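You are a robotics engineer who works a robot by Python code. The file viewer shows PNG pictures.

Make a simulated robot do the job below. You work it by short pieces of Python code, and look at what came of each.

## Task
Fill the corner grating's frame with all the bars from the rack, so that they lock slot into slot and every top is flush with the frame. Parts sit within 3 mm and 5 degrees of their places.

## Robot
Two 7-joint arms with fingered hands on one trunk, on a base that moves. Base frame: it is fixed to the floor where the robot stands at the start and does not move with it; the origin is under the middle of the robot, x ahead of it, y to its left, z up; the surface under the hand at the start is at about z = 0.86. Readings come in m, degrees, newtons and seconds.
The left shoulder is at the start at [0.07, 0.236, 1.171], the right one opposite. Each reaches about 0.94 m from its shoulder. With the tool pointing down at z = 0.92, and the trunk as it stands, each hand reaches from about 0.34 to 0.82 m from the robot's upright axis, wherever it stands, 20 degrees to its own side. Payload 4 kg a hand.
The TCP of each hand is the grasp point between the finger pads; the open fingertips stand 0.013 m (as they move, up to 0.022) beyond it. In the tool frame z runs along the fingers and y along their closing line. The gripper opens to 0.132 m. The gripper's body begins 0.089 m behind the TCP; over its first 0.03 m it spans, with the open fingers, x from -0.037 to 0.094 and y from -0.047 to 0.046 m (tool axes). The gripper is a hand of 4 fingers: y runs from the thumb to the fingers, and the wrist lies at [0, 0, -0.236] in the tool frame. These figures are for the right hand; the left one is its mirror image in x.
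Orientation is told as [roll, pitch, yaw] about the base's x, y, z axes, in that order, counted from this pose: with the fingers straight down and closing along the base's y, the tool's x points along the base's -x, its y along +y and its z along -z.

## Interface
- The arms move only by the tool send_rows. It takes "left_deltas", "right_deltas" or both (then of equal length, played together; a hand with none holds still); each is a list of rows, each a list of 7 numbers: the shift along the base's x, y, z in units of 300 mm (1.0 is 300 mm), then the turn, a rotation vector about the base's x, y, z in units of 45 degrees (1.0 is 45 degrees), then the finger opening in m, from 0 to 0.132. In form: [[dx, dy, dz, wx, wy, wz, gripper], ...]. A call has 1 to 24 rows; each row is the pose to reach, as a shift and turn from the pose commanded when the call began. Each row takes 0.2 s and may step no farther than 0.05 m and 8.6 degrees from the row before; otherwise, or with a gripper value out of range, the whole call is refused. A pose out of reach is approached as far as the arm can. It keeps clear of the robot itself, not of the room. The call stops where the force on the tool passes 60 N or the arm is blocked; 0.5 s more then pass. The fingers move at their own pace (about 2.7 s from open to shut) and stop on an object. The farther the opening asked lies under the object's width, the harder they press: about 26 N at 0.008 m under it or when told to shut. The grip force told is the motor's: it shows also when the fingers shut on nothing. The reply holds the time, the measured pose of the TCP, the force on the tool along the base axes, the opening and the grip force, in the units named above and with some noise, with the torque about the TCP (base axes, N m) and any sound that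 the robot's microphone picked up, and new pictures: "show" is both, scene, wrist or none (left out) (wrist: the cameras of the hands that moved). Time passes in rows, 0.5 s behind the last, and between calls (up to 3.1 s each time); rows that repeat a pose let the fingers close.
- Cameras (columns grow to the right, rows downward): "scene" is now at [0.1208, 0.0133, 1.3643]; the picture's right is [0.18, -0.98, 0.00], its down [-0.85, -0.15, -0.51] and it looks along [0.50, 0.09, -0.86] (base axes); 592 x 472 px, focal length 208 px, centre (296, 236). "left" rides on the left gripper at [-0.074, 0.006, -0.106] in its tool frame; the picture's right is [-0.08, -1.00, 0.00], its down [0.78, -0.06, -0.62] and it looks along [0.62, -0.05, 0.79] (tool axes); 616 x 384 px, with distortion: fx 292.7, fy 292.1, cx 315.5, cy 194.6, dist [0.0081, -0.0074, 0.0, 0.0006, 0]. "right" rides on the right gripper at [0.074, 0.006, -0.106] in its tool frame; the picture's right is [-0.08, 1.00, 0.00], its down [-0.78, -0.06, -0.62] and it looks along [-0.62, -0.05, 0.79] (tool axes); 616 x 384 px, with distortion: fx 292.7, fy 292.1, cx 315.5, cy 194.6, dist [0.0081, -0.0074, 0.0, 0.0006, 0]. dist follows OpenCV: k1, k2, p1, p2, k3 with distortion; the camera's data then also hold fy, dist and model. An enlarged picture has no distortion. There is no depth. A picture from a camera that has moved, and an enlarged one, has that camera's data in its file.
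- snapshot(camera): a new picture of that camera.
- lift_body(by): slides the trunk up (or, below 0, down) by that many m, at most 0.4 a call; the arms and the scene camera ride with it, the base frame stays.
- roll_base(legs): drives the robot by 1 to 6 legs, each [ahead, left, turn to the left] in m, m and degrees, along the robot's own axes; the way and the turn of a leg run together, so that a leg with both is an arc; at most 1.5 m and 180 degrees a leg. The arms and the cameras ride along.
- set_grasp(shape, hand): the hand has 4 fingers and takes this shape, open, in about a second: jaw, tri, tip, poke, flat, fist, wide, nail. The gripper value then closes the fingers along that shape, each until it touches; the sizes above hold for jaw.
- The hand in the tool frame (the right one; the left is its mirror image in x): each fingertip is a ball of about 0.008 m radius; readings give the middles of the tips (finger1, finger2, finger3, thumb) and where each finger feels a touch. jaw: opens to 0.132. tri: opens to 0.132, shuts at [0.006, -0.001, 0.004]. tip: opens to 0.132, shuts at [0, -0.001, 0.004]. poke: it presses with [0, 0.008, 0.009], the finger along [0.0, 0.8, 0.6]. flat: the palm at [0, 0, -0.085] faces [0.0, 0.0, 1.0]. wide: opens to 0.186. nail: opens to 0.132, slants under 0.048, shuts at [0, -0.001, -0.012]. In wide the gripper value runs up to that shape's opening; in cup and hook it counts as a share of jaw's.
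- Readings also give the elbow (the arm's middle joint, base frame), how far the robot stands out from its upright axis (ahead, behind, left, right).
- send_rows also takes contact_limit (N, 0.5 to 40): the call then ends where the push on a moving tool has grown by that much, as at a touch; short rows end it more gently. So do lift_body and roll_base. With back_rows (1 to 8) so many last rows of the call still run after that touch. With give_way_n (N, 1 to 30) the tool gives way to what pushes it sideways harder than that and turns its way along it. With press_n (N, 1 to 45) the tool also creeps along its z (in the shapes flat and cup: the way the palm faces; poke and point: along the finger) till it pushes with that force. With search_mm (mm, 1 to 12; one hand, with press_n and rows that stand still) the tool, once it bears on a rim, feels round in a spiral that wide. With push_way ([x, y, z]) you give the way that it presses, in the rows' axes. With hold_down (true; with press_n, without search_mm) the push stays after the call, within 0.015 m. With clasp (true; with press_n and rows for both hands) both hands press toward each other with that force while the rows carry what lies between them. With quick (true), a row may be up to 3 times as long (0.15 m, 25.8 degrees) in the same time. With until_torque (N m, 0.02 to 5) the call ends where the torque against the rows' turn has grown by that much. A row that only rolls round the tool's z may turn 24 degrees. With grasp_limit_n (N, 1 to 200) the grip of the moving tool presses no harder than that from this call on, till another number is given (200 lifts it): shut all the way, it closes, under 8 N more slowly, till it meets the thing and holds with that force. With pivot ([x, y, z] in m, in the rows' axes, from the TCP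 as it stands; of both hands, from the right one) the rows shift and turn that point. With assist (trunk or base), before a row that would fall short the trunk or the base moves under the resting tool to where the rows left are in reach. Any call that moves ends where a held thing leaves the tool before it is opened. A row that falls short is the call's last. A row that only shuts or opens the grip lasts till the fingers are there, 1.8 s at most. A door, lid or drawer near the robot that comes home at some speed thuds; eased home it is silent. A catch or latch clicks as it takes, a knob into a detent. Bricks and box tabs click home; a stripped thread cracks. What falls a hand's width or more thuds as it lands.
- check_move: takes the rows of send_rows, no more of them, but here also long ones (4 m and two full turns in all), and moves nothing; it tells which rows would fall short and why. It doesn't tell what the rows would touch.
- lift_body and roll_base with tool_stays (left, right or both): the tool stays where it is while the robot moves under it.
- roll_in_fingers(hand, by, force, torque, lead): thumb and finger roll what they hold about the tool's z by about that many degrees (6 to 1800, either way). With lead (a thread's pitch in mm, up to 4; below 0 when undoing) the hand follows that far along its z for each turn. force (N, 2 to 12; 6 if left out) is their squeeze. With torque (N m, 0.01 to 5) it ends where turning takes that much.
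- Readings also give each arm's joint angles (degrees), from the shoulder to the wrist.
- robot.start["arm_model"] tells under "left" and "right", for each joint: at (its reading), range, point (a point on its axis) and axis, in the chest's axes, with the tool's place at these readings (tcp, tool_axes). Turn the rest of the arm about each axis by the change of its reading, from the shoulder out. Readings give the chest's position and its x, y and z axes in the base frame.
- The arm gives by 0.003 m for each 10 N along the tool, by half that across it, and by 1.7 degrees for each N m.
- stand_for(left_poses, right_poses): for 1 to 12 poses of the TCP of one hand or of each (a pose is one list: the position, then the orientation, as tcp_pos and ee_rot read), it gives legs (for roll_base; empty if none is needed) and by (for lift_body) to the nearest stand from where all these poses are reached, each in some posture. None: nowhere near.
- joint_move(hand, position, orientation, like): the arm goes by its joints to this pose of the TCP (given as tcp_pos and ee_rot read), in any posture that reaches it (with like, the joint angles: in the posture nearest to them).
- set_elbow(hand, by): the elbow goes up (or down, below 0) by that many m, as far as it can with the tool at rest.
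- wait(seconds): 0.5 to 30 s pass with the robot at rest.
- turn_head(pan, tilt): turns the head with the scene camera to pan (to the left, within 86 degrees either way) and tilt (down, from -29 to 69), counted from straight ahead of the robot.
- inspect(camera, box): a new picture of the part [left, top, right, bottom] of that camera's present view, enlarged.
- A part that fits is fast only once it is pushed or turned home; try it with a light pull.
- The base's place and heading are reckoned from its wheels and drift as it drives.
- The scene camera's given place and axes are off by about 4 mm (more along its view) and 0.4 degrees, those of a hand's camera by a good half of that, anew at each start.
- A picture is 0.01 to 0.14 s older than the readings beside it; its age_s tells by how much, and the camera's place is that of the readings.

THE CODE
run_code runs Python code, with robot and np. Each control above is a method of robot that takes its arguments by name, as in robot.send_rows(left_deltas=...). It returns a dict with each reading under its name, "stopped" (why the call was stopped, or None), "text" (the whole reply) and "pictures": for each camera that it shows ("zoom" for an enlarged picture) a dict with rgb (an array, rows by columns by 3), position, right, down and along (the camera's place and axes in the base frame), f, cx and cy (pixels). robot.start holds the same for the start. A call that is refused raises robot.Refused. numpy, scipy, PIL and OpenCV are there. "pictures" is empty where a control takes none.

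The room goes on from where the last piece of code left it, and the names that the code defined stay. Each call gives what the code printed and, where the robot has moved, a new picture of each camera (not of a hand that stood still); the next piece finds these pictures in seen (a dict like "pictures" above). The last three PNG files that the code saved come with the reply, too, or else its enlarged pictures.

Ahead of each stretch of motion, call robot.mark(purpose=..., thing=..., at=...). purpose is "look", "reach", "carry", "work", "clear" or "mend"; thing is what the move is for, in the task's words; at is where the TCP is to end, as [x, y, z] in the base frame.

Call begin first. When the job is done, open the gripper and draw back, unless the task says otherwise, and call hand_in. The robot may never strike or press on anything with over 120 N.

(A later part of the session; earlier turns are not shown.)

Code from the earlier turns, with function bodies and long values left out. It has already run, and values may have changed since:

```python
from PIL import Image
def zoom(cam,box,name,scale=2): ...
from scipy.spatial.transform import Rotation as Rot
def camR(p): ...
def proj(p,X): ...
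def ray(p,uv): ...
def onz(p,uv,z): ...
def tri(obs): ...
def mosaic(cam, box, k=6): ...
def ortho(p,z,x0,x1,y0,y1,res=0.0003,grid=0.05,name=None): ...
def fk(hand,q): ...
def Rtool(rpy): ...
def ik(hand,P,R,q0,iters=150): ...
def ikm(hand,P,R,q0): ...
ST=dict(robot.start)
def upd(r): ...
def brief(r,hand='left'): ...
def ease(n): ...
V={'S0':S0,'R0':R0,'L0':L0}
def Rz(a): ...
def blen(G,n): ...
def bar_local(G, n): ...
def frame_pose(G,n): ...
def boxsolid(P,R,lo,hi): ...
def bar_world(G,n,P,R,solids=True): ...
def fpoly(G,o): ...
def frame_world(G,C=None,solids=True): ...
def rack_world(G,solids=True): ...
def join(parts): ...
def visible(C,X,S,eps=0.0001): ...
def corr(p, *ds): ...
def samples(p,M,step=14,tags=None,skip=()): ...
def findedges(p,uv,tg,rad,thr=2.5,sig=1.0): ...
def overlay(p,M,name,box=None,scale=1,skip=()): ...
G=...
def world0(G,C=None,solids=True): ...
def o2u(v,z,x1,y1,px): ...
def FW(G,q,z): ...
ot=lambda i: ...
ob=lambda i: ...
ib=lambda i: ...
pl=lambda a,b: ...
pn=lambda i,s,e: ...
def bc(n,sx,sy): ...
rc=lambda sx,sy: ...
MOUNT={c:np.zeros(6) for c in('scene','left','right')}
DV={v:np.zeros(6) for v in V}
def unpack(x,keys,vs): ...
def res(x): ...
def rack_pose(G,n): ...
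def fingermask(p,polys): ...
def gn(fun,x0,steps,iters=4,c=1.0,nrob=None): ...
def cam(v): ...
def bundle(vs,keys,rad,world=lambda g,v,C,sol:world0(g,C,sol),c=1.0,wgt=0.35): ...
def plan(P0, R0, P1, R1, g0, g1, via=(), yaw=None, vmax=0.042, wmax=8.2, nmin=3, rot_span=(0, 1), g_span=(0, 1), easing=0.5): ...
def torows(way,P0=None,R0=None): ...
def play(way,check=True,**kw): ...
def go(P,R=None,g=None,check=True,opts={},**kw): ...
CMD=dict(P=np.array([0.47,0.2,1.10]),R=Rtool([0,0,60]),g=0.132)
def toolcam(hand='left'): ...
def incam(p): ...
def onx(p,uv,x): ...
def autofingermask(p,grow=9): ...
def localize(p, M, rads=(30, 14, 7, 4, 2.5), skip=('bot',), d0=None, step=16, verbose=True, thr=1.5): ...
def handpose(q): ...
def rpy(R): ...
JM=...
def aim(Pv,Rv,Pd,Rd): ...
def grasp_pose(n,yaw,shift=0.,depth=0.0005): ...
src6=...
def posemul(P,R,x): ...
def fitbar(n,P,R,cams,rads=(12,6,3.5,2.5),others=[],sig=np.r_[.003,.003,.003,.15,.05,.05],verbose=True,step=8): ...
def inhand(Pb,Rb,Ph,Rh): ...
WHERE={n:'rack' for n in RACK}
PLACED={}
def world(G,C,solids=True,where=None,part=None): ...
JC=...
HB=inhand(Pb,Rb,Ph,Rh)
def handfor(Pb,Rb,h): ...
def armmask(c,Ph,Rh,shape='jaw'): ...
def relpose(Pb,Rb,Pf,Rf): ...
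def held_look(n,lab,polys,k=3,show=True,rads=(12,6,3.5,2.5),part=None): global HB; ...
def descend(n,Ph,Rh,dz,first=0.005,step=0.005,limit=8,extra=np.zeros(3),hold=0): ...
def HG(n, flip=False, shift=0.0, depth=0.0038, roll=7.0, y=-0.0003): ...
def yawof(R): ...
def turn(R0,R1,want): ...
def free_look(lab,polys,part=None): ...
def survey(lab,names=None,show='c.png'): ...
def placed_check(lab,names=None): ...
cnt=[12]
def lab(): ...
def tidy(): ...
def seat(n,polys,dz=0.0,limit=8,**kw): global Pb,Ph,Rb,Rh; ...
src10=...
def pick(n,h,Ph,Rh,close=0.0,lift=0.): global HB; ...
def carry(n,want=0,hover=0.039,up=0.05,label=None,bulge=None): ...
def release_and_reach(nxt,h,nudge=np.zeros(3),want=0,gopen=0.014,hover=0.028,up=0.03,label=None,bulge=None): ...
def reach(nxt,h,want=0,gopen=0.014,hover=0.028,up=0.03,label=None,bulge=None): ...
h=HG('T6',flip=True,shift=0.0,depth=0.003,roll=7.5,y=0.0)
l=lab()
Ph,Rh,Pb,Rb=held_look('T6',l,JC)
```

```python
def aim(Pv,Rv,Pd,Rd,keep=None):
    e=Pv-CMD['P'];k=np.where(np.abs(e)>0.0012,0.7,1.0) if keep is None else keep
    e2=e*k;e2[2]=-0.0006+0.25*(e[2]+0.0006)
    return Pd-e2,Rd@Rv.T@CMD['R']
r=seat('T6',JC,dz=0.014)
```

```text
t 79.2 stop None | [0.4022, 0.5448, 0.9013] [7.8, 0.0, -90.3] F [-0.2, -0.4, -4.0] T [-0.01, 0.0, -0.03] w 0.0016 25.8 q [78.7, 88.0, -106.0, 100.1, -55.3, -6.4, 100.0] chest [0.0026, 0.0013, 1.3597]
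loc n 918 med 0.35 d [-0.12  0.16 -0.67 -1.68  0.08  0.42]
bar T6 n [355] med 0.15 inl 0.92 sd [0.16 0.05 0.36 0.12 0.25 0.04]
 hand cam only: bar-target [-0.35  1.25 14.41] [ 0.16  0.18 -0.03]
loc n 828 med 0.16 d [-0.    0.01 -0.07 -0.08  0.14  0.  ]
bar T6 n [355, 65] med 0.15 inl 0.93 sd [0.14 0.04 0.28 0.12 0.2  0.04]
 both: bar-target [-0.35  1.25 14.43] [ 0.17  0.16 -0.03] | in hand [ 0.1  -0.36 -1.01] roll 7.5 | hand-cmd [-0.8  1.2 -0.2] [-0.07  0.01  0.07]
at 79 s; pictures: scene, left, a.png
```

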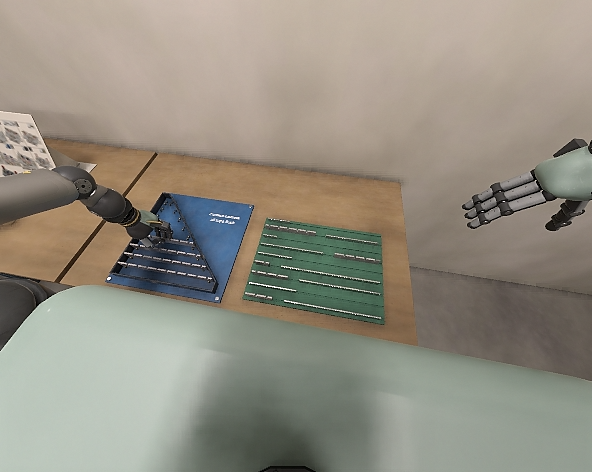

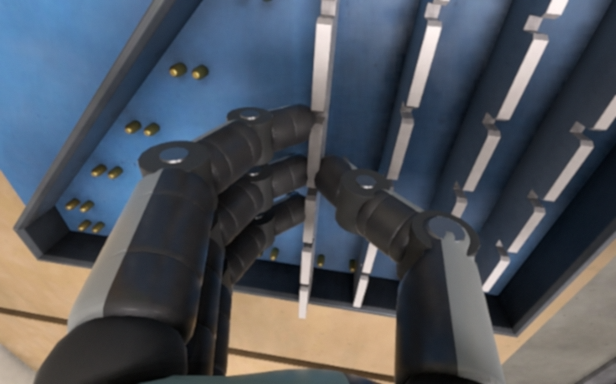

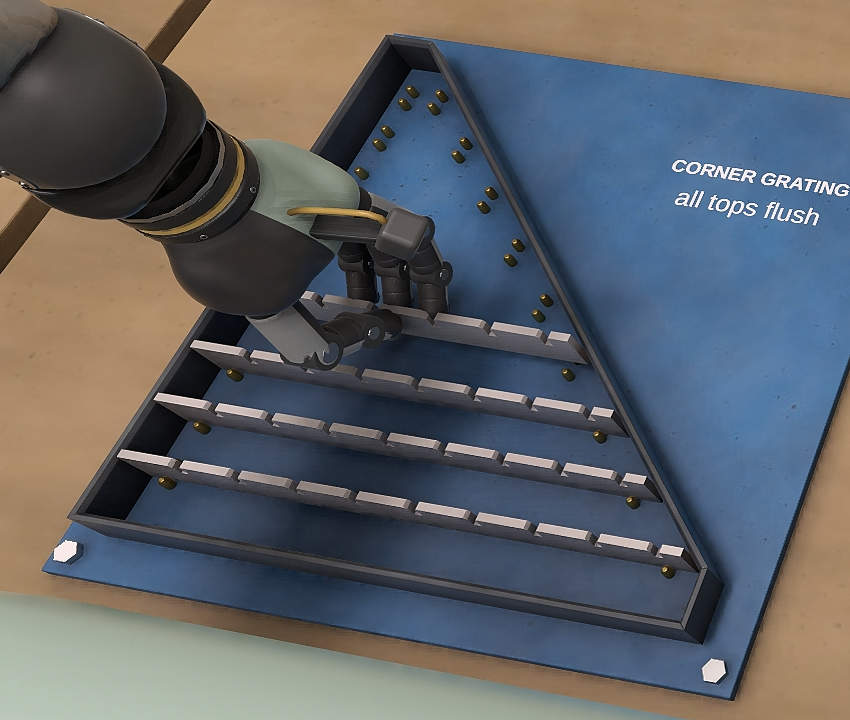

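```python
MODE={'second':False}
def aim(Pv,Rv,Pd,Rd):
    e=Pv-CMD['P']
    if MODE['second']:e2=e*[0.8,1,1]
    else:e2=np.array([0.0003+0.45*e[0],e[1]*(1 if abs(e[1])<0.001 else 0.7),-0.0006+0.25*(e[2]+0.0006)])
    return Pd-e2,Rd@Rv.T@CMD['R']
MODE['second']=True;r=seat('T6',JC,dz=0.0);MODE['second']=False
```

```text
t 80.2 stop None | [0.4012, 0.546, 0.887] [7.8, 0.0, -90.3] F [0.4, -0.3, -0.6] T [-0.02, 0.04, 0.0] w 0.0016 25.9 q [76.9, 87.0, -107.0, 99.0, -52.6, -6.6, 99.8] chest [0.0025, 0.0011, 1.3598]
loc n 897 med 0.34 d [-1.37 -0.19  1.01  0.32  1.78 -0.3 ]
bar T6 n [360] med 0.31 inl 0.86 sd [0.16 0.05 0.35 0.16 0.23 0.04]
 hand cam only: bar-target [ 0.13 -0.12 -0.16] [ 0.39  0.1  -0.01]
loc n 825 med 0.17 d [ 0.   -0.01 -0.06 -0.07  0.16  0.02]
bar T6 n [360, 62] med 0.25 inl 0.88 sd [0.14 0.04 0.28 0.16 0.19 0.04]
 both: bar-target [ 0.12 -0.12 -0.17] [ 0.37  0.11 -0.01] | in hand [ 0.07 -0.3  -1.25] roll 7.3 | hand-cmd [-0.8  1.1 -0.7] [0.12 0.18 0.05]
at 80 s; pictures: scene, left, a.png
```

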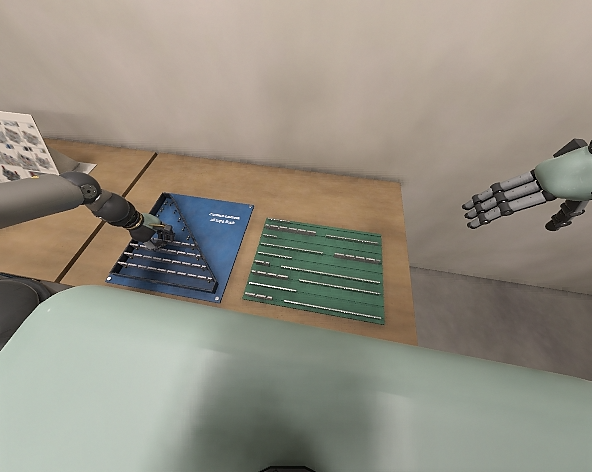

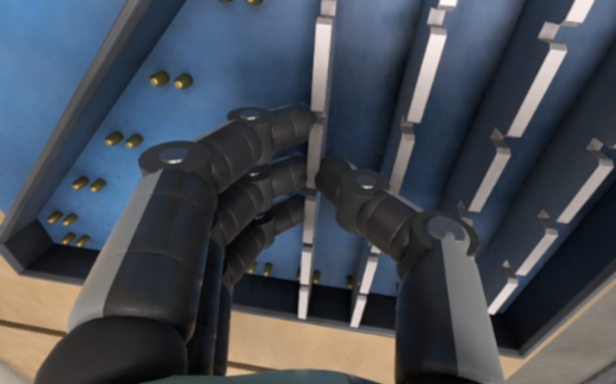

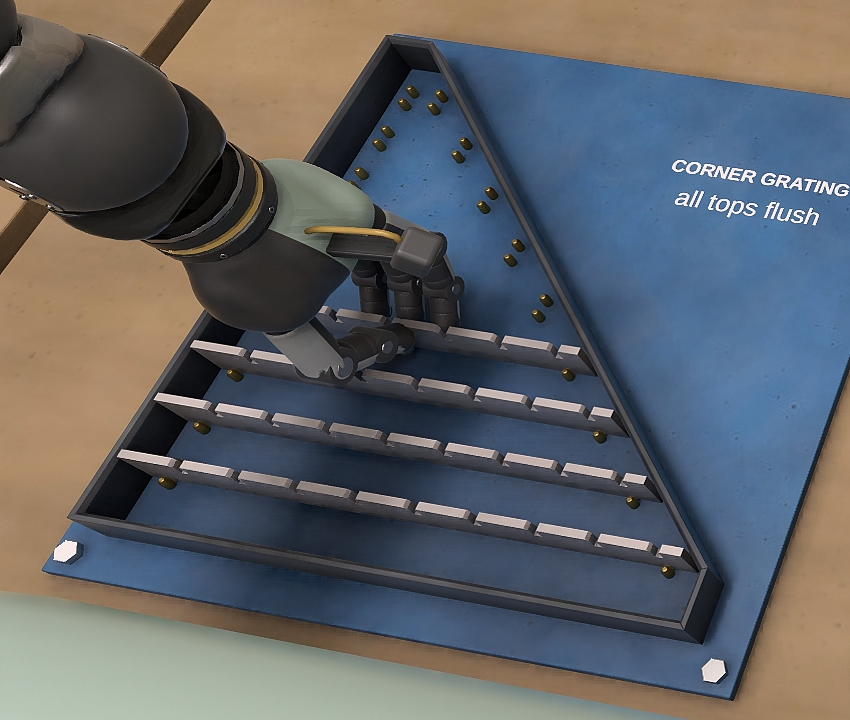

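```python
h=HG('T5',flip=False,shift=0.001,depth=0.003,roll=7.5,y=0.0);print(rpy(handfor(*rack_pose(G,'T5'),h)[1]))
r=release_and_reach('T5',h,label='fifth tall bar on the rack')
Ph,Rh=free_look(lab(),JM)
r=pick('T5',h,Ph,Rh);r=carry('T5',want=-180,label='fifth tall bar, turned round, to its pins in the frame')
l=lab();Ph,Rh,Pb,Rb=held_look('T5',l,JC);placed_check(l)
```

```text
[  7.5      0.     -89.7569]
t 81.7 stop None | [0.4012, 0.5458, 0.8872] [7.8, 0.0, -90.3] F [-0.4, 0.4, 0.4] T [0.02, -0.03, -0.03] w 0.0131 0.0 q [76.9, 87.0, -106.9, 99.0, -52.6, -6.6, 99.8] chest [0.0022, 0.0009, 1.3597]
t 85.6 stop None | [0.5344, 0.1027, 0.9106] [7.4, -0.1, -89.7] F [0.0, 0.3, -0.7] T [-0.02, 0.0, 0.02] w 0.0133 0.1 q [82.1, 25.2, -103.3, 94.2, -70.9, -15.4, 158.3] chest [0.0041, -0.002, 1.3581]
loc n 767 med 0.33 d [ 0.83 -0.16  0.63  0.29  0.19  1.04]
 hand-cmd [-0.7 -1.1  0.4] [-0.02  0.14 -0.01]
t 87.8 stop None | [0.5333, 0.1039, 0.8831] [7.4, -0.1, -89.7] F [1.1, 0.1, 0.1] T [0.01, -0.02, 0.05] w 0.0003 25.8 q [79.8, 24.4, -105.4, 91.4, -67.4, -16.7, 156.2] chest [0.0051, -0.0017, 1.3591]
 touch [[-0.0237, 0.0024, 0.0047], [-0.0004, 0.0017, 0.0052], [0.023, 0.0021, 0.0051], [-0.0002, -0.0034, 0.004]]
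t 89.0 stop None | [0.5355, 0.1065, 0.9302] [7.4, -0.1, -89.7] F [0.0, 1.1, -1.5] T [0.0, -0.03, -0.02] w 0.0011 25.9 q [83.6, 26.0, -102.1, 96.0, -72.9, -14.4, 159.4] chest [0.005, -0.0017, 1.3591]
 rows 24
Traceback (most recent call last):
  File "code38", line 5, in <module>
    r=pick('T5',h,Ph,Rh);r=carry('T5',want=-180,label='fifth tall bar, turned round, to its pins in the frame')
                           ~~~~~^^^^^^^^^^^^^^^^^^^^^^^^^^^^^^^^^^^^^^^^^^^^^^^^^^^^^^^^^^^^^^^^^^^^^^^^^^^^^^^
RuntimeError: left hand would fall short: row 24 (row 24: joint 5, 7 at its end (1 is at the shoulder); short by 0.001 m and 104.0 degrees; another posture of the arm reaches the last pose; with assist the robot looks for a place from which the rows are in reach)
left fingertips at the last pose, as now bent (base frame): [[0.429, 0.587, 0.919], [0.43, 0.564, 0.919], [0.43, 0.541, 0.919], [0.446, 0.564, 0.919]]
at 89 s; pictures: scene, left, 543_zoom.png, 544_zoom.png, 545_zoom.png
```

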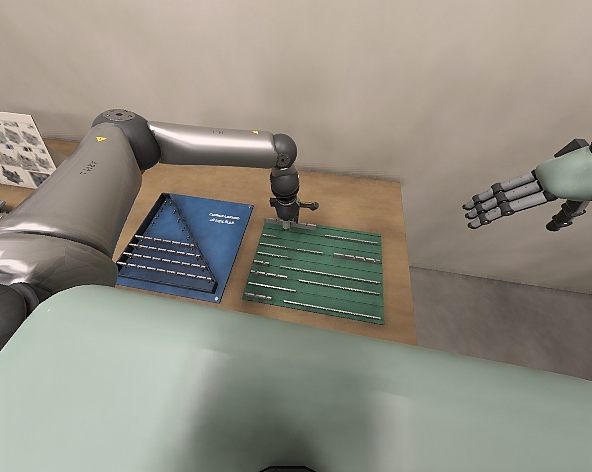

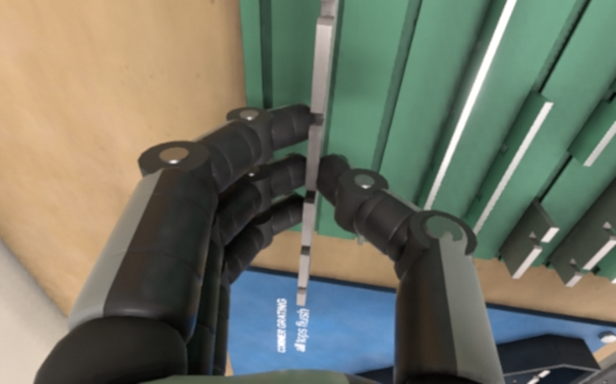

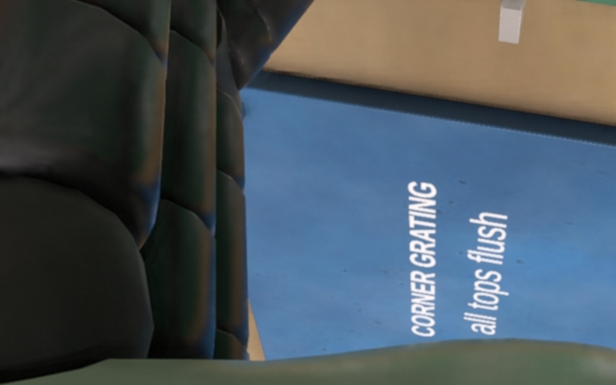

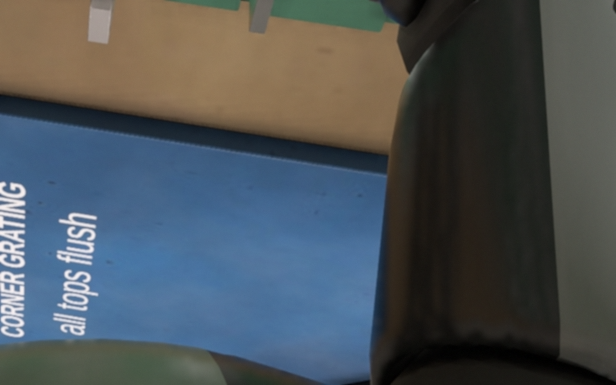

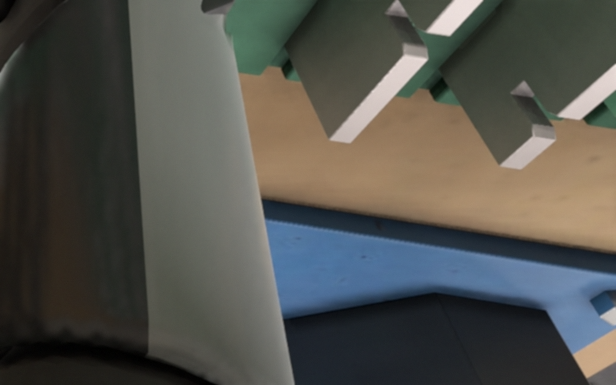

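```python
def torows(way,P0=None,R0=None):
    P0=CMD['P'] if P0 is None else P0;R0=CMD['R'] if R0 is None else R0;out=[];prev=np.zeros(3)
    for P,R,g in way:
        v=Rot.from_matrix(R@R0.T).as_rotvec();a=np.linalg.norm(v)
        if a>1e-6:
            v2=v*(1-2*np.pi/a)
            if np.linalg.norm(v2-prev)<np.linalg.norm(v-prev):v=v2
        prev=v;out.append([*map(float,(P-P0)/0.3),*map(float,v/np.radians(45)),g])
    return out
Pf,Rf=frame_pose(G,'T5');Pd,Rd=handfor(Pf+[0,0,0.039],Rf,HB);P0=CMD['P'];d=Pd-P0;d[2]=0;d/=np.linalg.norm(d);z=Pd[2]+0.012
way=plan(P0,CMD['R'],Pd,Rd,0,0,via=[np.r_[(P0+d*0.03)[:2],z],np.r_[(Pd-d*0.03)[:2],z]],yaw=turn(CMD['R'],Rd,-180),wmax=8.55,vmax=0.046)
r=play(way)
l=lab();Ph,Rh,Pb,Rb=held_look('T5',l,JC);placed_check(l)
```

```text
t 94.8 stop None | [0.435, 0.5615, 0.9244] [7.7, 0.0, 90.2] F [-0.5, 1.1, -1.7] T [0.0, -0.01, 0.02] w 0.0011 26.4 q [103.1, 68.1, -133.0, 80.6, -67.7, 11.3, -77.9] chest [0.0038, 0.0011, 1.3556]
loc n 702 med 0.33 d [-0.27 -0.98  0.08 -0.21 -0.44  0.67]
bar T5 n [357] med 0.25 inl 0.92 sd [0.17 0.05 0.39 0.12 0.27 0.04]
 hand cam only: bar-target [ 1.08 -1.6  38.37] [-0.62  0.11 -0.81]
loc n 893 med 0.17 d [-0.04 -0.06 -0.07 -0.12  0.24 -0.03]
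bar T5 n [357, 53] med 0.22 inl 0.92 sd [0.16 0.05 0.35 0.12 0.26 0.04]
 both: bar-target [ 1.07 -1.59 38.4 ] [-0.62  0.12 -0.81] | in hand [-1.04  0.36 -2.85] roll 7.1 | hand-cmd [-1.6 -1.1 -0.5] [ 0.19 -0.03 -0.03]
  placed T9 [-0.15 -0.22  0.03] [-0.36 -0.04 -0.02]
  placed T8 [-0.54  0.35 -0.05] [-0.26  0.01 -0.02]
  placed T7 [ 0.41  0.3  -0.04] [-0.14  0.01 -0.01]
  placed T6 [ 0.24 -0.22  0.04] [-0.2  -0.03 -0.03]
at 95 s; pictures: scene, left, a.png, b.png
```

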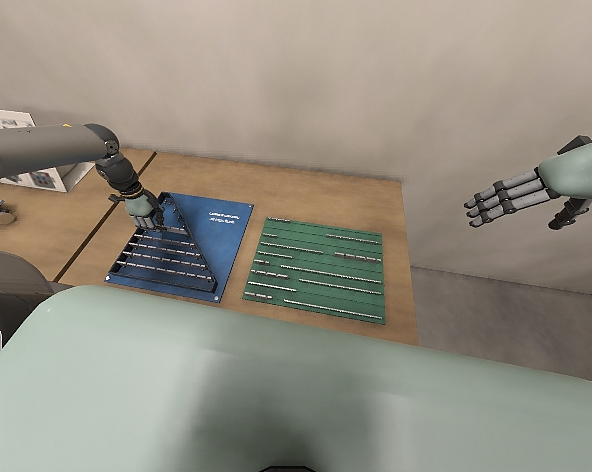

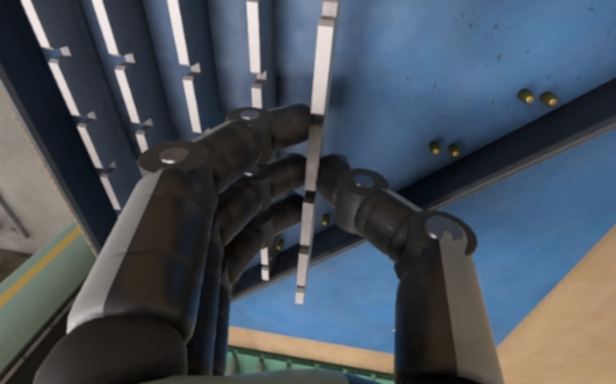

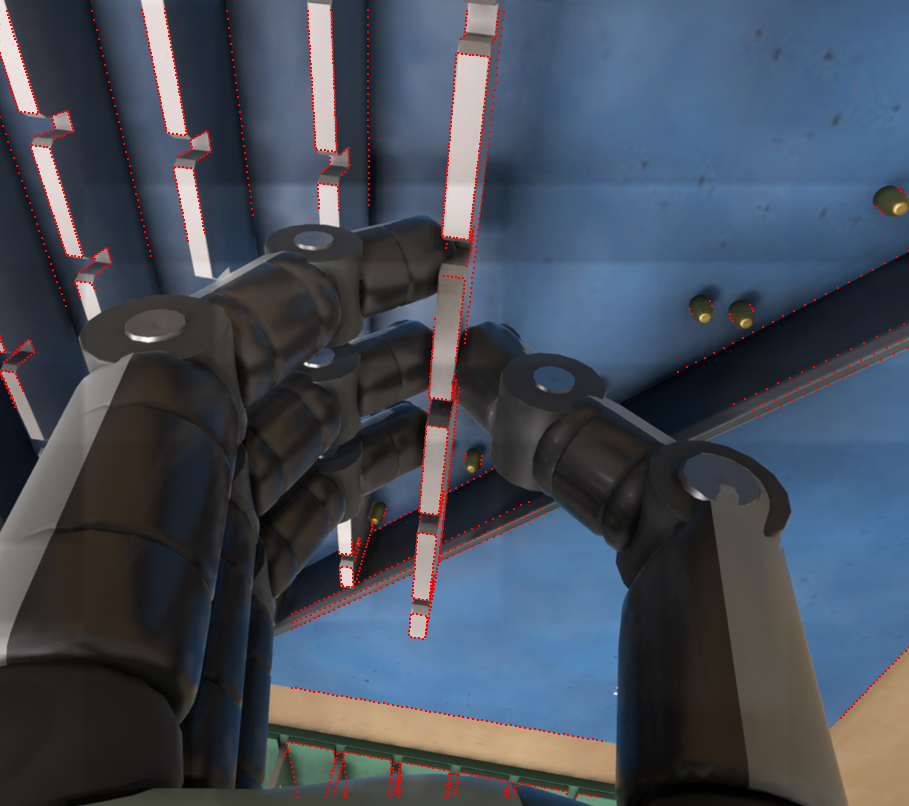

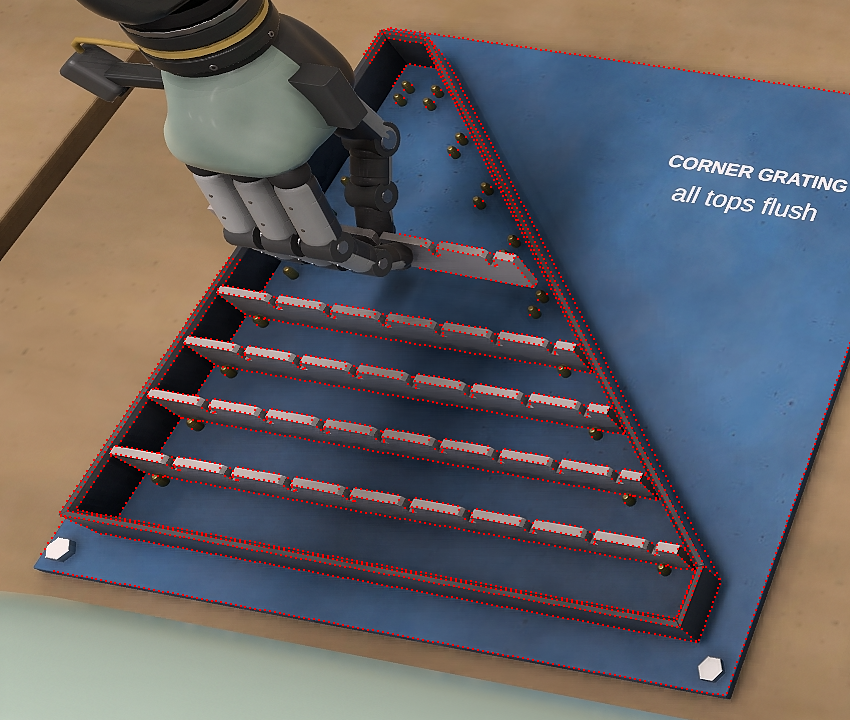

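```python
r=seat('T5',JC,dz=0.0)
```

```text
t 96.9 stop None | [0.4378, 0.5645, 0.8842] [7.0, 0.4, 91.3] F [-0.6, -1.5, -0.4] T [-0.02, 0.03, 0.0] w 0.0011 26.3 q [92.8, 67.3, -126.3, 76.5, -64.0, 10.3, -78.6] chest [0.0037, 0.0007, 1.3554]
loc n 653 med 0.30 d [ 0.7  -1.15 -0.38 -0.7  -0.16  2.37]
bar T5 n [360] med 0.19 inl 0.90 sd [0.17 0.05 0.37 0.12 0.25 0.04]
 hand cam only: bar-target [-0.22  0.5   0.69] [-0.36  0.   -0.04]
loc n 883 med 0.15 d [-0.04 -0.01 -0.11 -0.13  0.19 -0.01]
bar T5 n [360, 51] med 0.18 inl 0.91 sd [0.16 0.04 0.34 0.12 0.24 0.04]
 both: bar-target [-0.24  0.5   0.73] [-0.36  0.01 -0.04] | in hand [-0.94  0.33 -2.95] roll 6.6 | hand-cmd [ 0.  -0.5  0.1] [0.05 0.24 0.13]
at 97 s; pictures: scene, left, a.png
```

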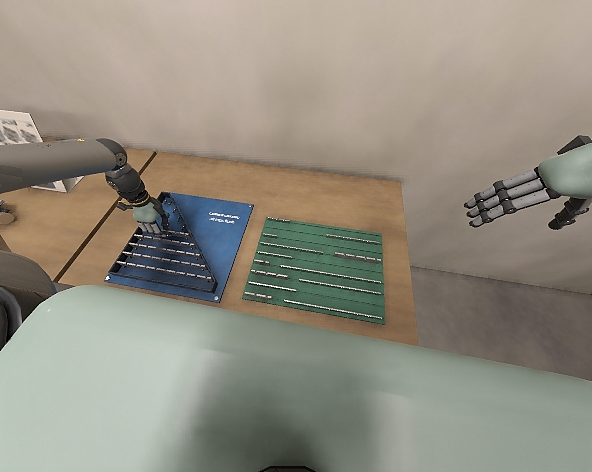

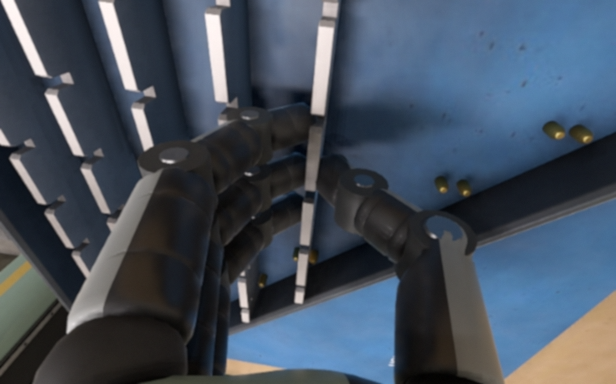

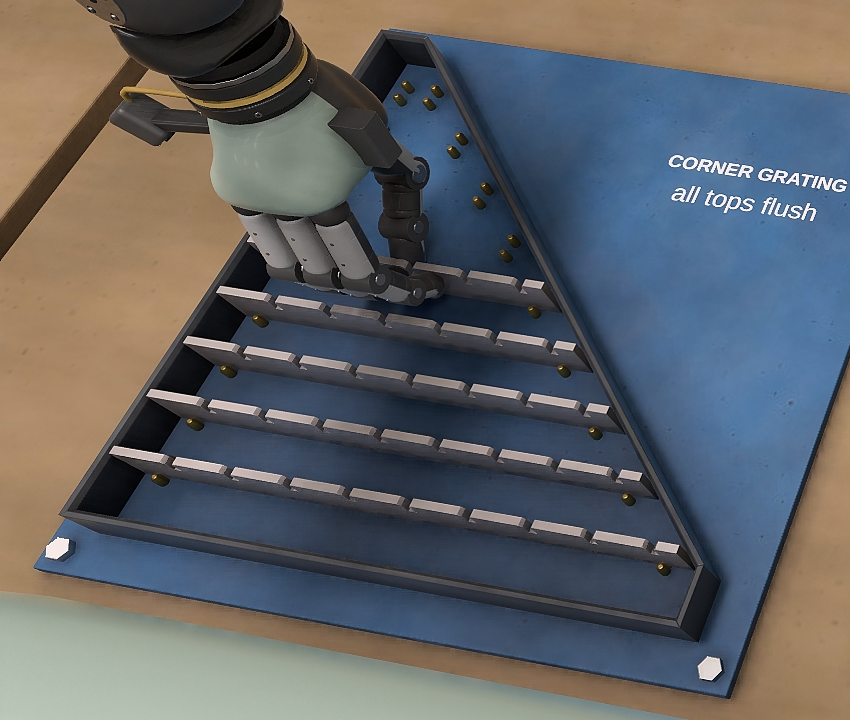

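```python
h=HG('T4',flip=False,shift=0.0,depth=0.003,roll=7.5,y=0.0);print(rpy(handfor(*rack_pose(G,'T4'),h)[1]))
r=release_and_reach('T4',h,nudge=np.array([0,0,-0.0006]),label='sixth tall bar on the rack')
Ph,Rh=free_look(lab(),JM)
r=pick('T4',h,Ph,Rh);r=carry('T4',label='sixth tall bar, to its pins in the frame')
l=lab();Ph,Rh,Pb,Rb=held_look('T4',l,JC);placed_check(l)
```

```text
[ 7.5     0.     90.2431]
t 98.3 stop None | [0.4369, 0.5643, 0.8847] [6.9, 0.4, 91.3] F [0.6, 0.4, -1.0] T [0.03, 0.01, -0.02] w 0.0137 0.1 q [92.7, 67.3, -126.3, 76.4, -63.8, 10.3, -78.6] chest [0.0037, 0.0009, 1.3554]
t 103.6 stop None | [0.4612, -0.1535, 0.9095] [7.4, -0.1, 90.4] F [0.1, 0.1, 0.0] T [-0.01, 0.0, 0.0] w 0.0137 0.1 q [84.2, -19.0, -111.6, 56.9, -71.9, 13.0, -11.9] chest [0.0049, -0.0021, 1.358]
loc n 790 med 0.32 d [-1.34 -0.38  1.6  -0.17 -0.92  0.11]
 hand-cmd [ 1.2 -2.1 -0.7] [ 0.18 -0.04  0.13]
t 106.7 stop None | [0.4589, -0.1498, 0.882] [7.4, -0.1, 90.4] F [0.8, 0.0, -0.5] T [0.02, -0.01, 0.02] w 0.003 26.3 q [81.3, -19.4, -113.6, 55.0, -69.9, 11.9, -12.8] chest [0.0051, -0.0024, 1.358]
 touch [[-0.0221, 0.0015, 0.0039], [-0.0002, 0.0011, 0.0043], [0.0231, 0.0007, 0.0043], [0.0, -0.0042, 0.0027]]
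 rows 22
t 112.2 stop None | [0.4729, 0.5836, 0.9232] [7.7, -0.2, 90.4] F [-0.1, -0.7, -0.9] T [0.0, 0.01, 0.0] w 0.003 25.9 q [98.7, 61.8, -130.2, 68.0, -68.6, 16.4, -83.0] chest [0.005, 0.0015, 1.3496]
 touch [[-0.0226, 0.0012, 0.0034], [-0.0004, 0.001, 0.0038], [0.0225, 0.0006, 0.0038], [-0.0005, -0.0034, 0.0028]]
loc n 666 med 0.37 d [ 0.   -0.22  0.04 -1.37  0.24  1.43]
bar T4 n [341] med 0.33 inl 0.78 sd [0.46 0.09 0.89 0.14 0.56 0.05]
 hand cam only: bar-target [ 1.95  0.31 37.19] [-4.23 -1.2   0.3 ]
loc n 952 med 0.16 d [-0.12 -0.02 -0.09 -0.11  0.24  0.01]
bar T4 n [344, 31] med 0.35 inl 0.77 sd [0.36 0.04 0.71 0.14 0.57 0.04]
 both: bar-target [ 2.    0.31 37.18] [-4.23 -1.45  0.31] | in hand [ 1.64 -0.35 -2.43] roll 3.5 | hand-cmd [-0.4 -0.4 -1.2] [ 0.23 -0.08  0.12]
  placed T9 [-0.13 -0.23  0.05] [-0.42 -0.04 -0.02]
  placed T8 [-0.53  0.34 -0.02] [-0.34 -0.   -0.02]
  placed T7 [ 0.43  0.31 -0.04] [-0.24 -0.01 -0.01]
  placed T6 [ 0.22 -0.2  -0.  ] [-0.15 -0.03 -0.02]
  placed T5 [-0.5   0.29 -0.02] [-0.01 -0.02 -0.02]
at 112 s; pictures: scene, left, a.png, b.png
```

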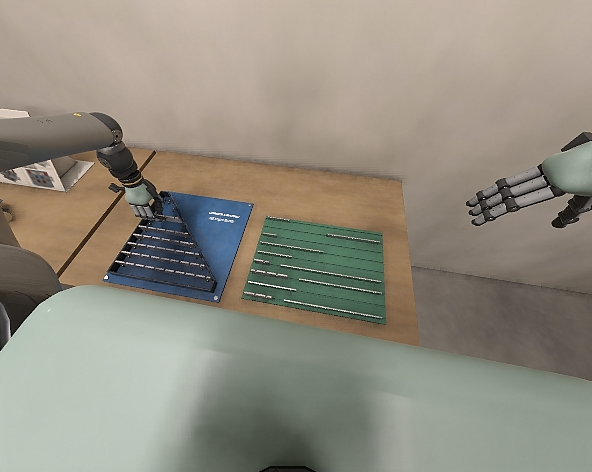

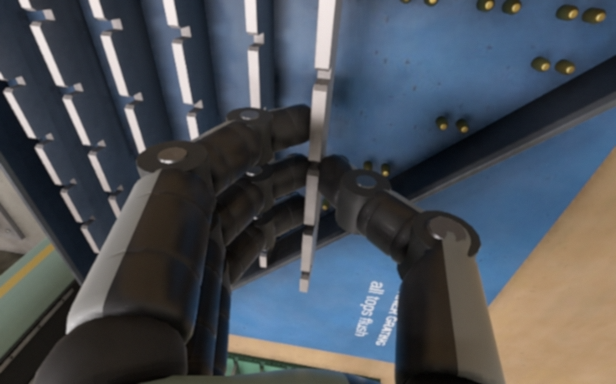

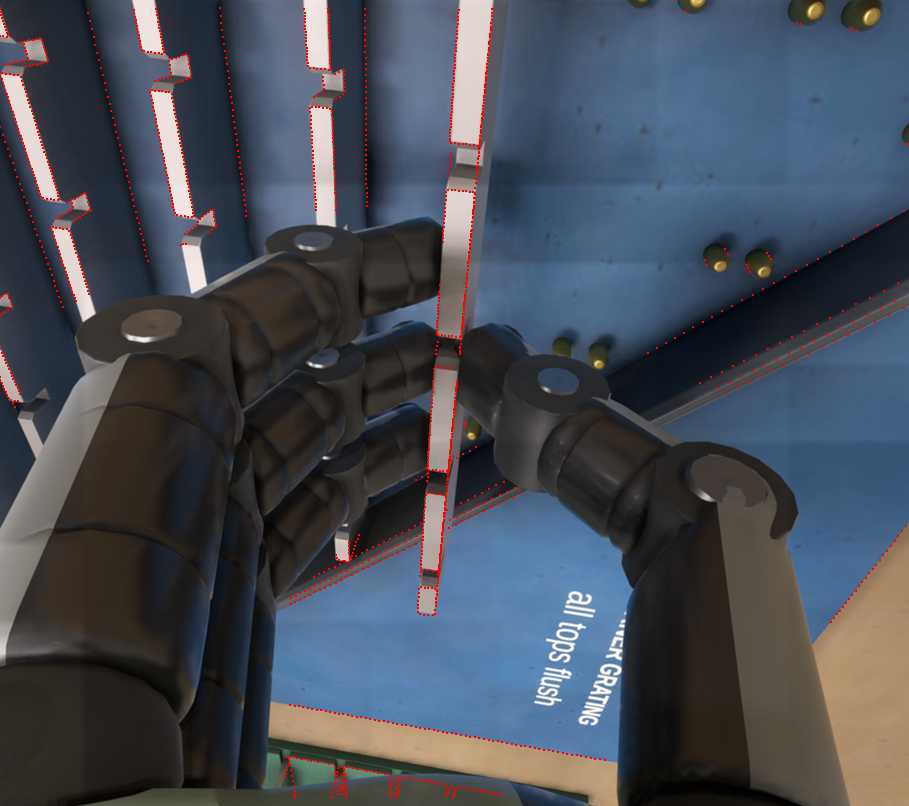

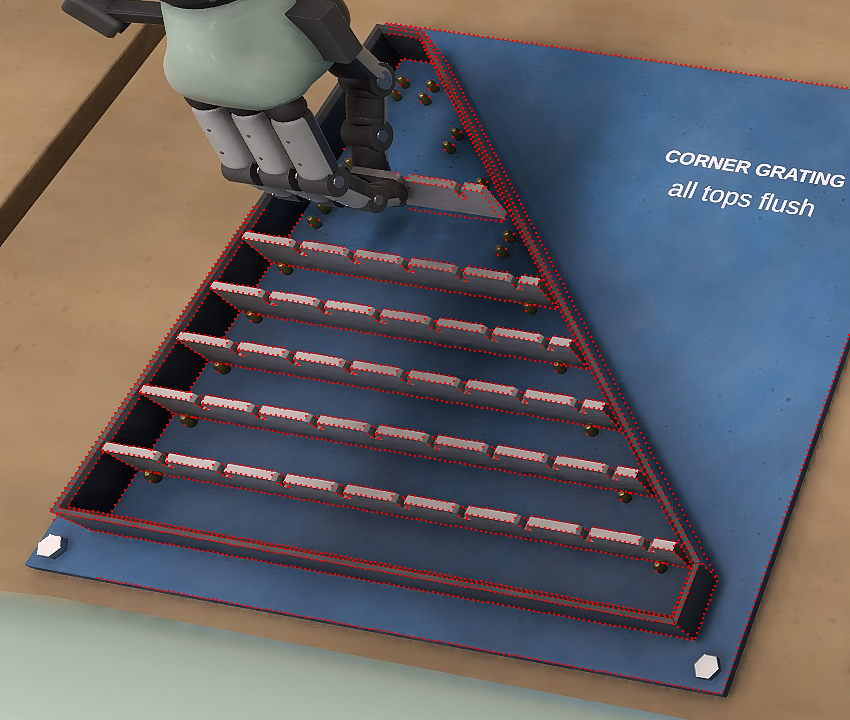

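```python
src11=r'''
def support(n,P,R,cams,others,tags):
    M=bar_world(G,n,P,R);M=(*M[:3],M[3]+others);sc=0
    for c in cams:
        try: idx,ts,uv,tg=samples(c,M,step=6,tags=tags)
        except Exception: continue
        if len(uv)==0:continue
        e,nr,ok=findedges(c,uv,tg,2.0,thr=1.5);d=np.linalg.norm(e-uv,axis=1);sc+=np.sum(np.where(ok,np.exp(-0.5*(d/0.7)**2),0)-0.35)
    return sc
def fitheld(n,P,R,q,s,others,rads=(20,10,5,3),span=8):
    P,R=fitbar(n,P,R,[q],rads=rads,others=others,sig=np.r_[.003,.003,.002,.0002,.03,.03],verbose=False,tags=('top','end','tooth'))
    P,R=fitbar(n,P,R,[q,s],rads=(9,4),others=others,sig=np.r_[.003,.003,.002,.0002,.03,.03],verbose=False,tags=('top','end','tooth'))
    rs=np.arange(-span,span+.1,0.33);sc=[support(n,*posemul(P,R,np.r_[0,0,0,np.radians(a),0,0]),[q,s],others,('bot','vert','slotb','slotv','cslotb','cslotv')) for a in rs]
    o=np.argsort(sc)[::-1];far=[i for i in o if abs(rs[i]-rs[o[0]])>1.4][0];print(' roll scan best %.1f (%.0f), other %.1f (%.0f)'%(rs[o[0]],sc[o[0]],rs[far],sc[far]))
    return fitbar(n,*posemul(P,R,np.r_[0,0,0,np.radians(rs[o[0]]),0,0]),[q,s],rads=(3,2.5),others=others)
def held_look(n,lab,polys,k=3,show=True,part=None,retake=True,span=8):
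    global HB
    if retake:p=mosaic('left',[0,0,616,384],k=k);p['mask']=fingermask(p,polys);p['st']=dict(ST);V[lab]=p
    q=corr(V[lab],MOUNT['left']);Ph,Rh=handpose(q);Pb,Rb=Ph+Rh@HB[0],Rh@HB[1]
    M=world(G,q['position'],part=part);M=(*M[:3],M[3]+bar_world(G,n,Pb,Rb)[3]);DV[lab],med=localize(q,M,rads=(24,12,6,3.5,2.5));q=cam(lab);Ph,Rh=handpose(q)
    Pb,Rb=Ph+Rh@HB[0],Rh@HB[1];Pf,Rf=frame_pose(G,n)
    if retake:V[lab+'s']=mosaic('scene',[98,180,262,310])
    s=V[lab+'s'];s['mask']=armmask(corr(s,MOUNT['scene']),Ph,Rh,ST['left_shape']);s=corr(s,MOUNT['scene'])
    Ms=world(G,s['position'],part='frame');DV[lab+'s'],med=localize(s,(*Ms[:3],Ms[3]+bar_world(G,n,Pb,Rb)[3]),rads=(4,2));s=cam(lab+'s')
    Pb,Rb=fitheld(n,Pb,Rb,q,s,Ms[3],span=span);HB=inhand(Pb,Rb,Ph,Rh);print(' bar-target',*relpose(Pb,Rb,Pf,Rf),'| in hand',(HB[0]*1000).round(2),'roll %.1f'%np.degrees(np.arcsin(HB[1][1,2])),'| hand-cmd',((Ph-CMD['P'])*1000).round(1),Rot.from_matrix(Rh@CMD['R'].T).as_rotvec(degrees=True).round(2))
    if show:
        overlay(q,join([M,bar_world(G,n,Pb,Rb)])[:3]+(world(G,q['position'])[3]+bar_world(G,n,Pb,Rb)[3],),'a.png',box=(550,0,1350,1152),scale=0.7);overlay(s,join([Ms,bar_world(G,n,Pb,Rb)]),'b.png',box=(0,40,850,760))
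    return Ph,Rh,Pb,Rb
'''
s_=src6.replace("verbose=True,step=8):","verbose=True,step=8,tags=None):").replace("idx,ts,uv,tg=samples(c,M,step=step);","idx,ts,uv,tg=samples(c,M,step=step,tags=tags)\n            if len(uv)==0:continue\n            ")
open('lib.py','a').write(s_+src11);exec(s_);exec(src11)
HB=h;Ph,Rh,Pb,Rb=held_look('T4',l,JC,retake=False)
```

```text
loc n 667 med 0.30 d [-0.02 -0.23  0.04 -1.46  0.29  1.44]
loc n 952 med 0.15 d [-0.12 -0.01 -0.05 -0.09  0.21 -0.02]
 roll scan best 1.2 (102), other -4.0 (55)
bar T4 n [338, 43] med 0.29 inl 0.86 sd [0.25 0.06 0.47 0.13 0.33 0.05]
 bar-target [ 1.26  0.41 38.6 ] [ 1.01 -0.36  0.29] | in hand [ 0.89 -0.28 -3.86] roll 8.7 | hand-cmd [-0.4 -0.4 -1.2] [0.07 0.23 0.12]
at 112 s; pictures: a.png, b.png
```

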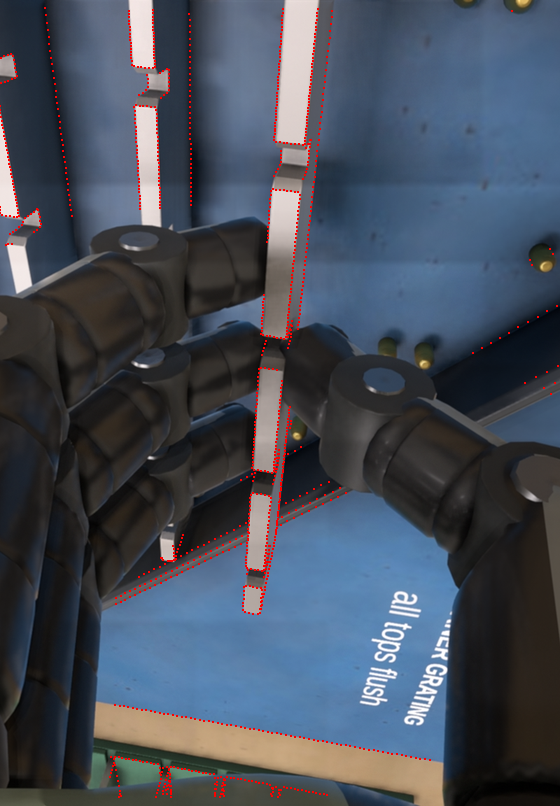

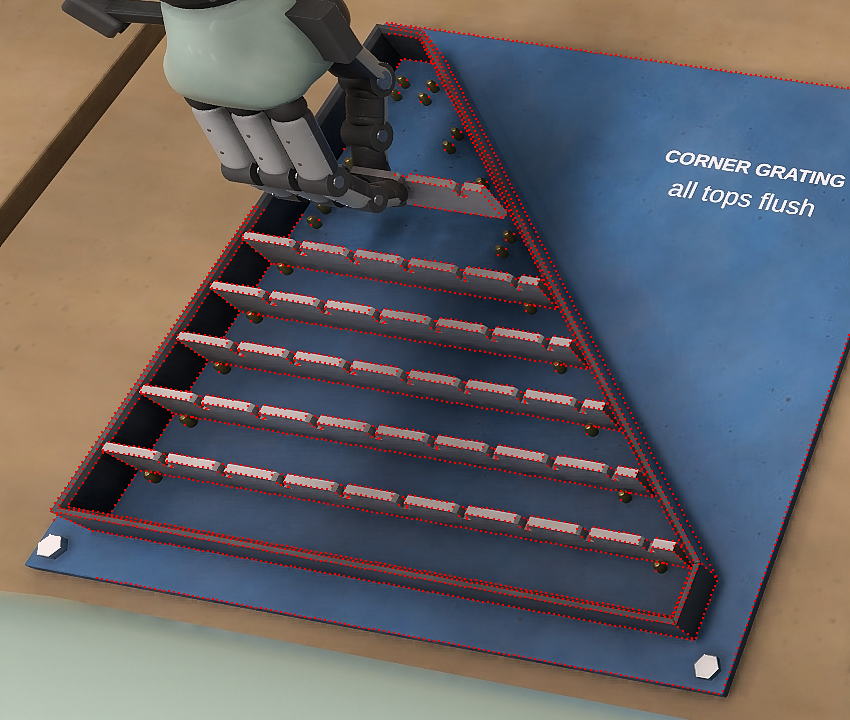

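```python
r=seat('T4',JC,dz=-0.0003)
```

```text
t 114.3 stop None | [0.4719, 0.5838, 0.8846] [8.5, -0.4, 89.9] F [0.2, 0.1, -0.8] T [0.0, 0.02, -0.01] w 0.003 26.1 q [88.2, 59.2, -123.9, 61.8, -66.1, 15.6, -85.1] chest [0.0043, 0.0007, 1.3554]
loc n 636 med 0.31 d [ 0.51 -0.46  0.11 -0.16  0.45  1.46]
loc n 915 med 0.15 d [-0.11 -0.05 -0.04 -0.12  0.23  0.02]
 roll scan best -0.1 (74), other -5.4 (69)
bar T4 n [329, 41] med 0.25 inl 0.90 sd [0.27 0.07 0.5  0.13 0.34 0.05]
 bar-target [ 0.12  0.08 -0.16] [ 0.14 -0.2  -0.09] | in hand [ 0.96 -0.31 -3.77] roll 8.6 | hand-cmd [ 0.2 -0.4 -0.5] [ 0.03 -0.05 -0.06]
at 114 s; pictures: scene, left, a.png
```

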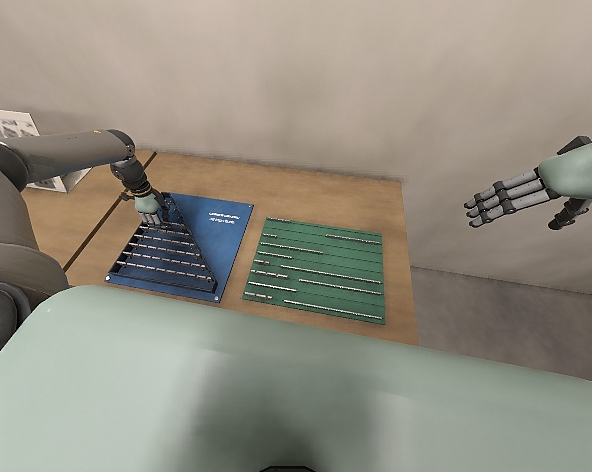

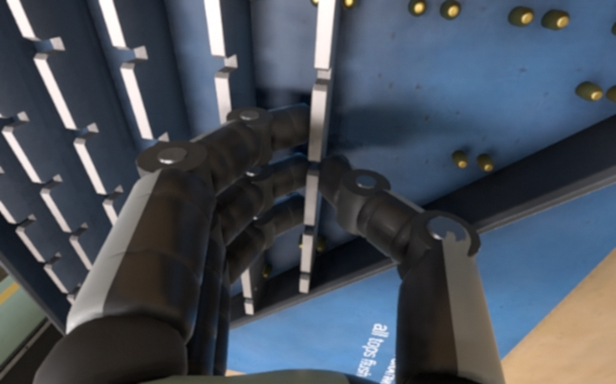

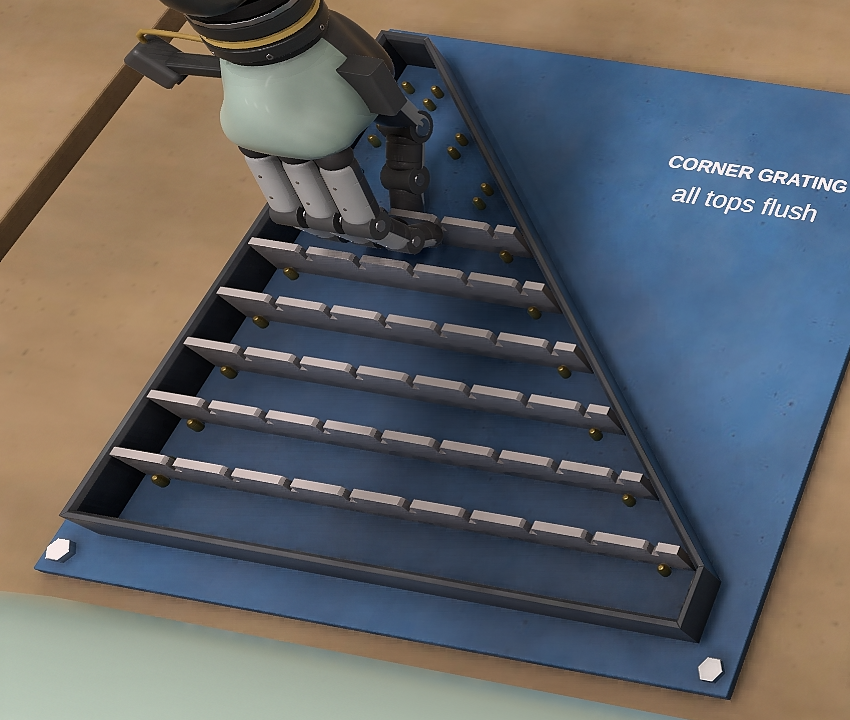

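```python
def marg(P,R,ya,ch=1.36):
    j7=np.clip(-110-60*(P[1]-0.1)/0.5+ya,-170,170)
    q,m,e=ikm('left',P-[0.004,0.0,ch],R,[90,30+60*P[1],-115,100,-65,0,j7]);return '%d%s(j4 %d j7 %d)'%(m,'!' if e>1e-3 else '',q[3],q[6])
for ch in(1.36,1.32):
  print(ch)
  for n,flip,yp,yf in [('T3',True,90,270),('T3',False,270,90),('T2',False,90,90),('T2',True,-90,270),('T1',False,90,90),('T1',True,270,270),('C9',False,90,180),('C8',False,90,180),('C5',False,90,180),('C4',False,90,180),('C3',False,270,180),('C3',True,90,0),('C2',False,270,180),('C2',True,90,0),('C1',False,270,180),('C1',True,90,0)]:
    h_=HG(n,flip,depth=0.003,roll=7.5,y=0);P,R=handfor(*rack_pose(G,n),h_);P2,R2=handfor(*frame_pose(G,n),h_)
    print(n,round(yawof(R)),round(yawof(R2)),marg(P,R,yp,ch),marg(P+[0,0,.05],R,yp,ch),'|',marg(P2,R2,yf,ch),marg(P2+[0,0,.04],R2,yf,ch))
```

```text
1.36
T3 90 -90 23(j4 118 j7 -4) 19(j4 124 j7 0) | 31(j4 67 j7 93) 27(j4 71 j7 94)
T3 -90 90 -5(j4 125 j7 177) -14(j4 131 j7 186) | 19(j4 42 j7 -90) 16(j4 49 j7 -89)
T2 90 90 13(j4 130 j7 0) 7(j4 136 j7 7) | -2(j4 16 j7 -84) 3(j4 18 j7 -94)
T2 -90 -90 6(j4 137 j7 -165) -1(j4 145 j7 -155) | 31(j4 53 j7 90) 27(j4 57 j7 90)
T1 90 90 23(j4 113 j7 -14) 22(j4 119 j7 -9) | -18378162834487!(j4 10 j7 -35) -23(j4 4 j7 -52)
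T1 -90 -90 6(j4 122 j7 165) -1(j4 128 j7 173) | 27(j4 29 j7 85) 27(j4 37 j7 85)
C9 90 -180 20(j4 89 j7 2) 20(j4 95 j7 7) | 26(j4 64 j7 -4) 20(j4 67 j7 -4)
C8 90 -180 16(j4 103 j7 18) 16(j4 109 j7 24) | 26(j4 76 j7 1) 20(j4 79 j7 1)
C5 90 -180 -6(j4 38 j7 -4) -3(j4 42 j7 -12) | 27(j4 104 j7 16) 19(j4 107 j7 17)
C4 90 -180 22(j4 121 j7 1) 16(j4 127 j7 5) | 27(j4 111 j7 21) 27(j4 116 j7 25)
C3 -90 -180 7(j4 112 j7 164) 0(j4 118 j7 171) | 25(j4 118 j7 25) 21(j4 122 j7 29)
C3 90 0 24(j4 103 j7 -14) 23(j4 109 j7 -10) | 20(j4 123 j7 -136) 14(j4 128 j7 -132)
C2 -90 -180 24(j4 84 j7 147) 20(j4 89 j7 151) | 20(j4 123 j7 29) 15(j4 128 j7 35)
C2 90 0 22(j4 66 j7 -35) 21(j4 72 j7 -32) | 15(j4 128 j7 -127) 10(j4 133 j7 -123)
C1 -90 -180 19(j4 101 j7 152) 14(j4 106 j7 157) | 15(j4 128 j7 35) 10(j4 133 j7 40)
C1 90 0 23(j4 88 j7 -27) 22(j4 94 j7 -23) | 11(j4 132 j7 -118) 5(j4 138 j7 -112)
1.32
T3 90 -90 21(j4 122 j7 -1) 16(j4 127 j7 2) | 27(j4 71 j7 94) 22(j4 74 j7 94)
T3 -90 90 -13(j4 130 j7 185) -20(j4 136 j7 192) | 16(j4 49 j7 -89) 13(j4 53 j7 -89)
T2 90 90 8(j4 135 j7 5) 2(j4 141 j7 11) | 3(j4 18 j7 -94) 7(j4 20 j7 -101)
T2 -90 -90 0(j4 143 j7 -157) -6(j4 150 j7 -149) | 27(j4 57 j7 90) 23(j4 61 j7 91)
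T1 90 90 22(j4 117 j7 -10) 21(j4 122 j7 -7) | -23(j4 4 j7 -52) -22(j4 11 j7 -69)
T1 -90 -90 0(j4 127 j7 172) -6(j4 132 j7 178) | 27(j4 37 j7 85) 23(j4 42 j7 86)
C9 90 -180 20(j4 94 j7 6) 21(j4 99 j7 10) | 20(j4 67 j7 -4) 15(j4 70 j7 -5)
C8 90 -180 16(j4 108 j7 23) 16(j4 113 j7 28) | 20(j4 79 j7 1) 14(j4 82 j7 0)
C5 90 -180 -3(j4 41 j7 -11) 0(j4 44 j7 -17) | 19(j4 107 j7 17) 10(j4 110 j7 18)
C4 90 -180 17(j4 126 j7 4) 12(j4 131 j7 9) | 27(j4 116 j7 25) 24(j4 119 j7 27)
C3 -90 -180 2(j4 117 j7 169) -3(j4 122 j7 175) | 21(j4 122 j7 29) 17(j4 126 j7 32)
C3 90 0 23(j4 108 j7 -11) 23(j4 113 j7 -7) | 14(j4 128 j7 -132) 8(j4 132 j7 -130)
C2 -90 -180 21(j4 88 j7 150) 18(j4 93 j7 153) | 15(j4 128 j7 35) 11(j4 132 j7 38)
C2 90 0 21(j4 71 j7 -33) 20(j4 76 j7 -30) | 10(j4 133 j7 -123) 5(j4 138 j7 -120)
C1 -90 -180 15(j4 105 j7 156) 11(j4 110 j7 160) | 10(j4 133 j7 40) 5(j4 138 j7 46)
C1 90 0 22(j4 93 j7 -24) 21(j4 97 j7 -21) | 5(j4 138 j7 -112) 0(j4 143 j7 -108)
at 114 s; pictures: none, as the robot has not moved
```

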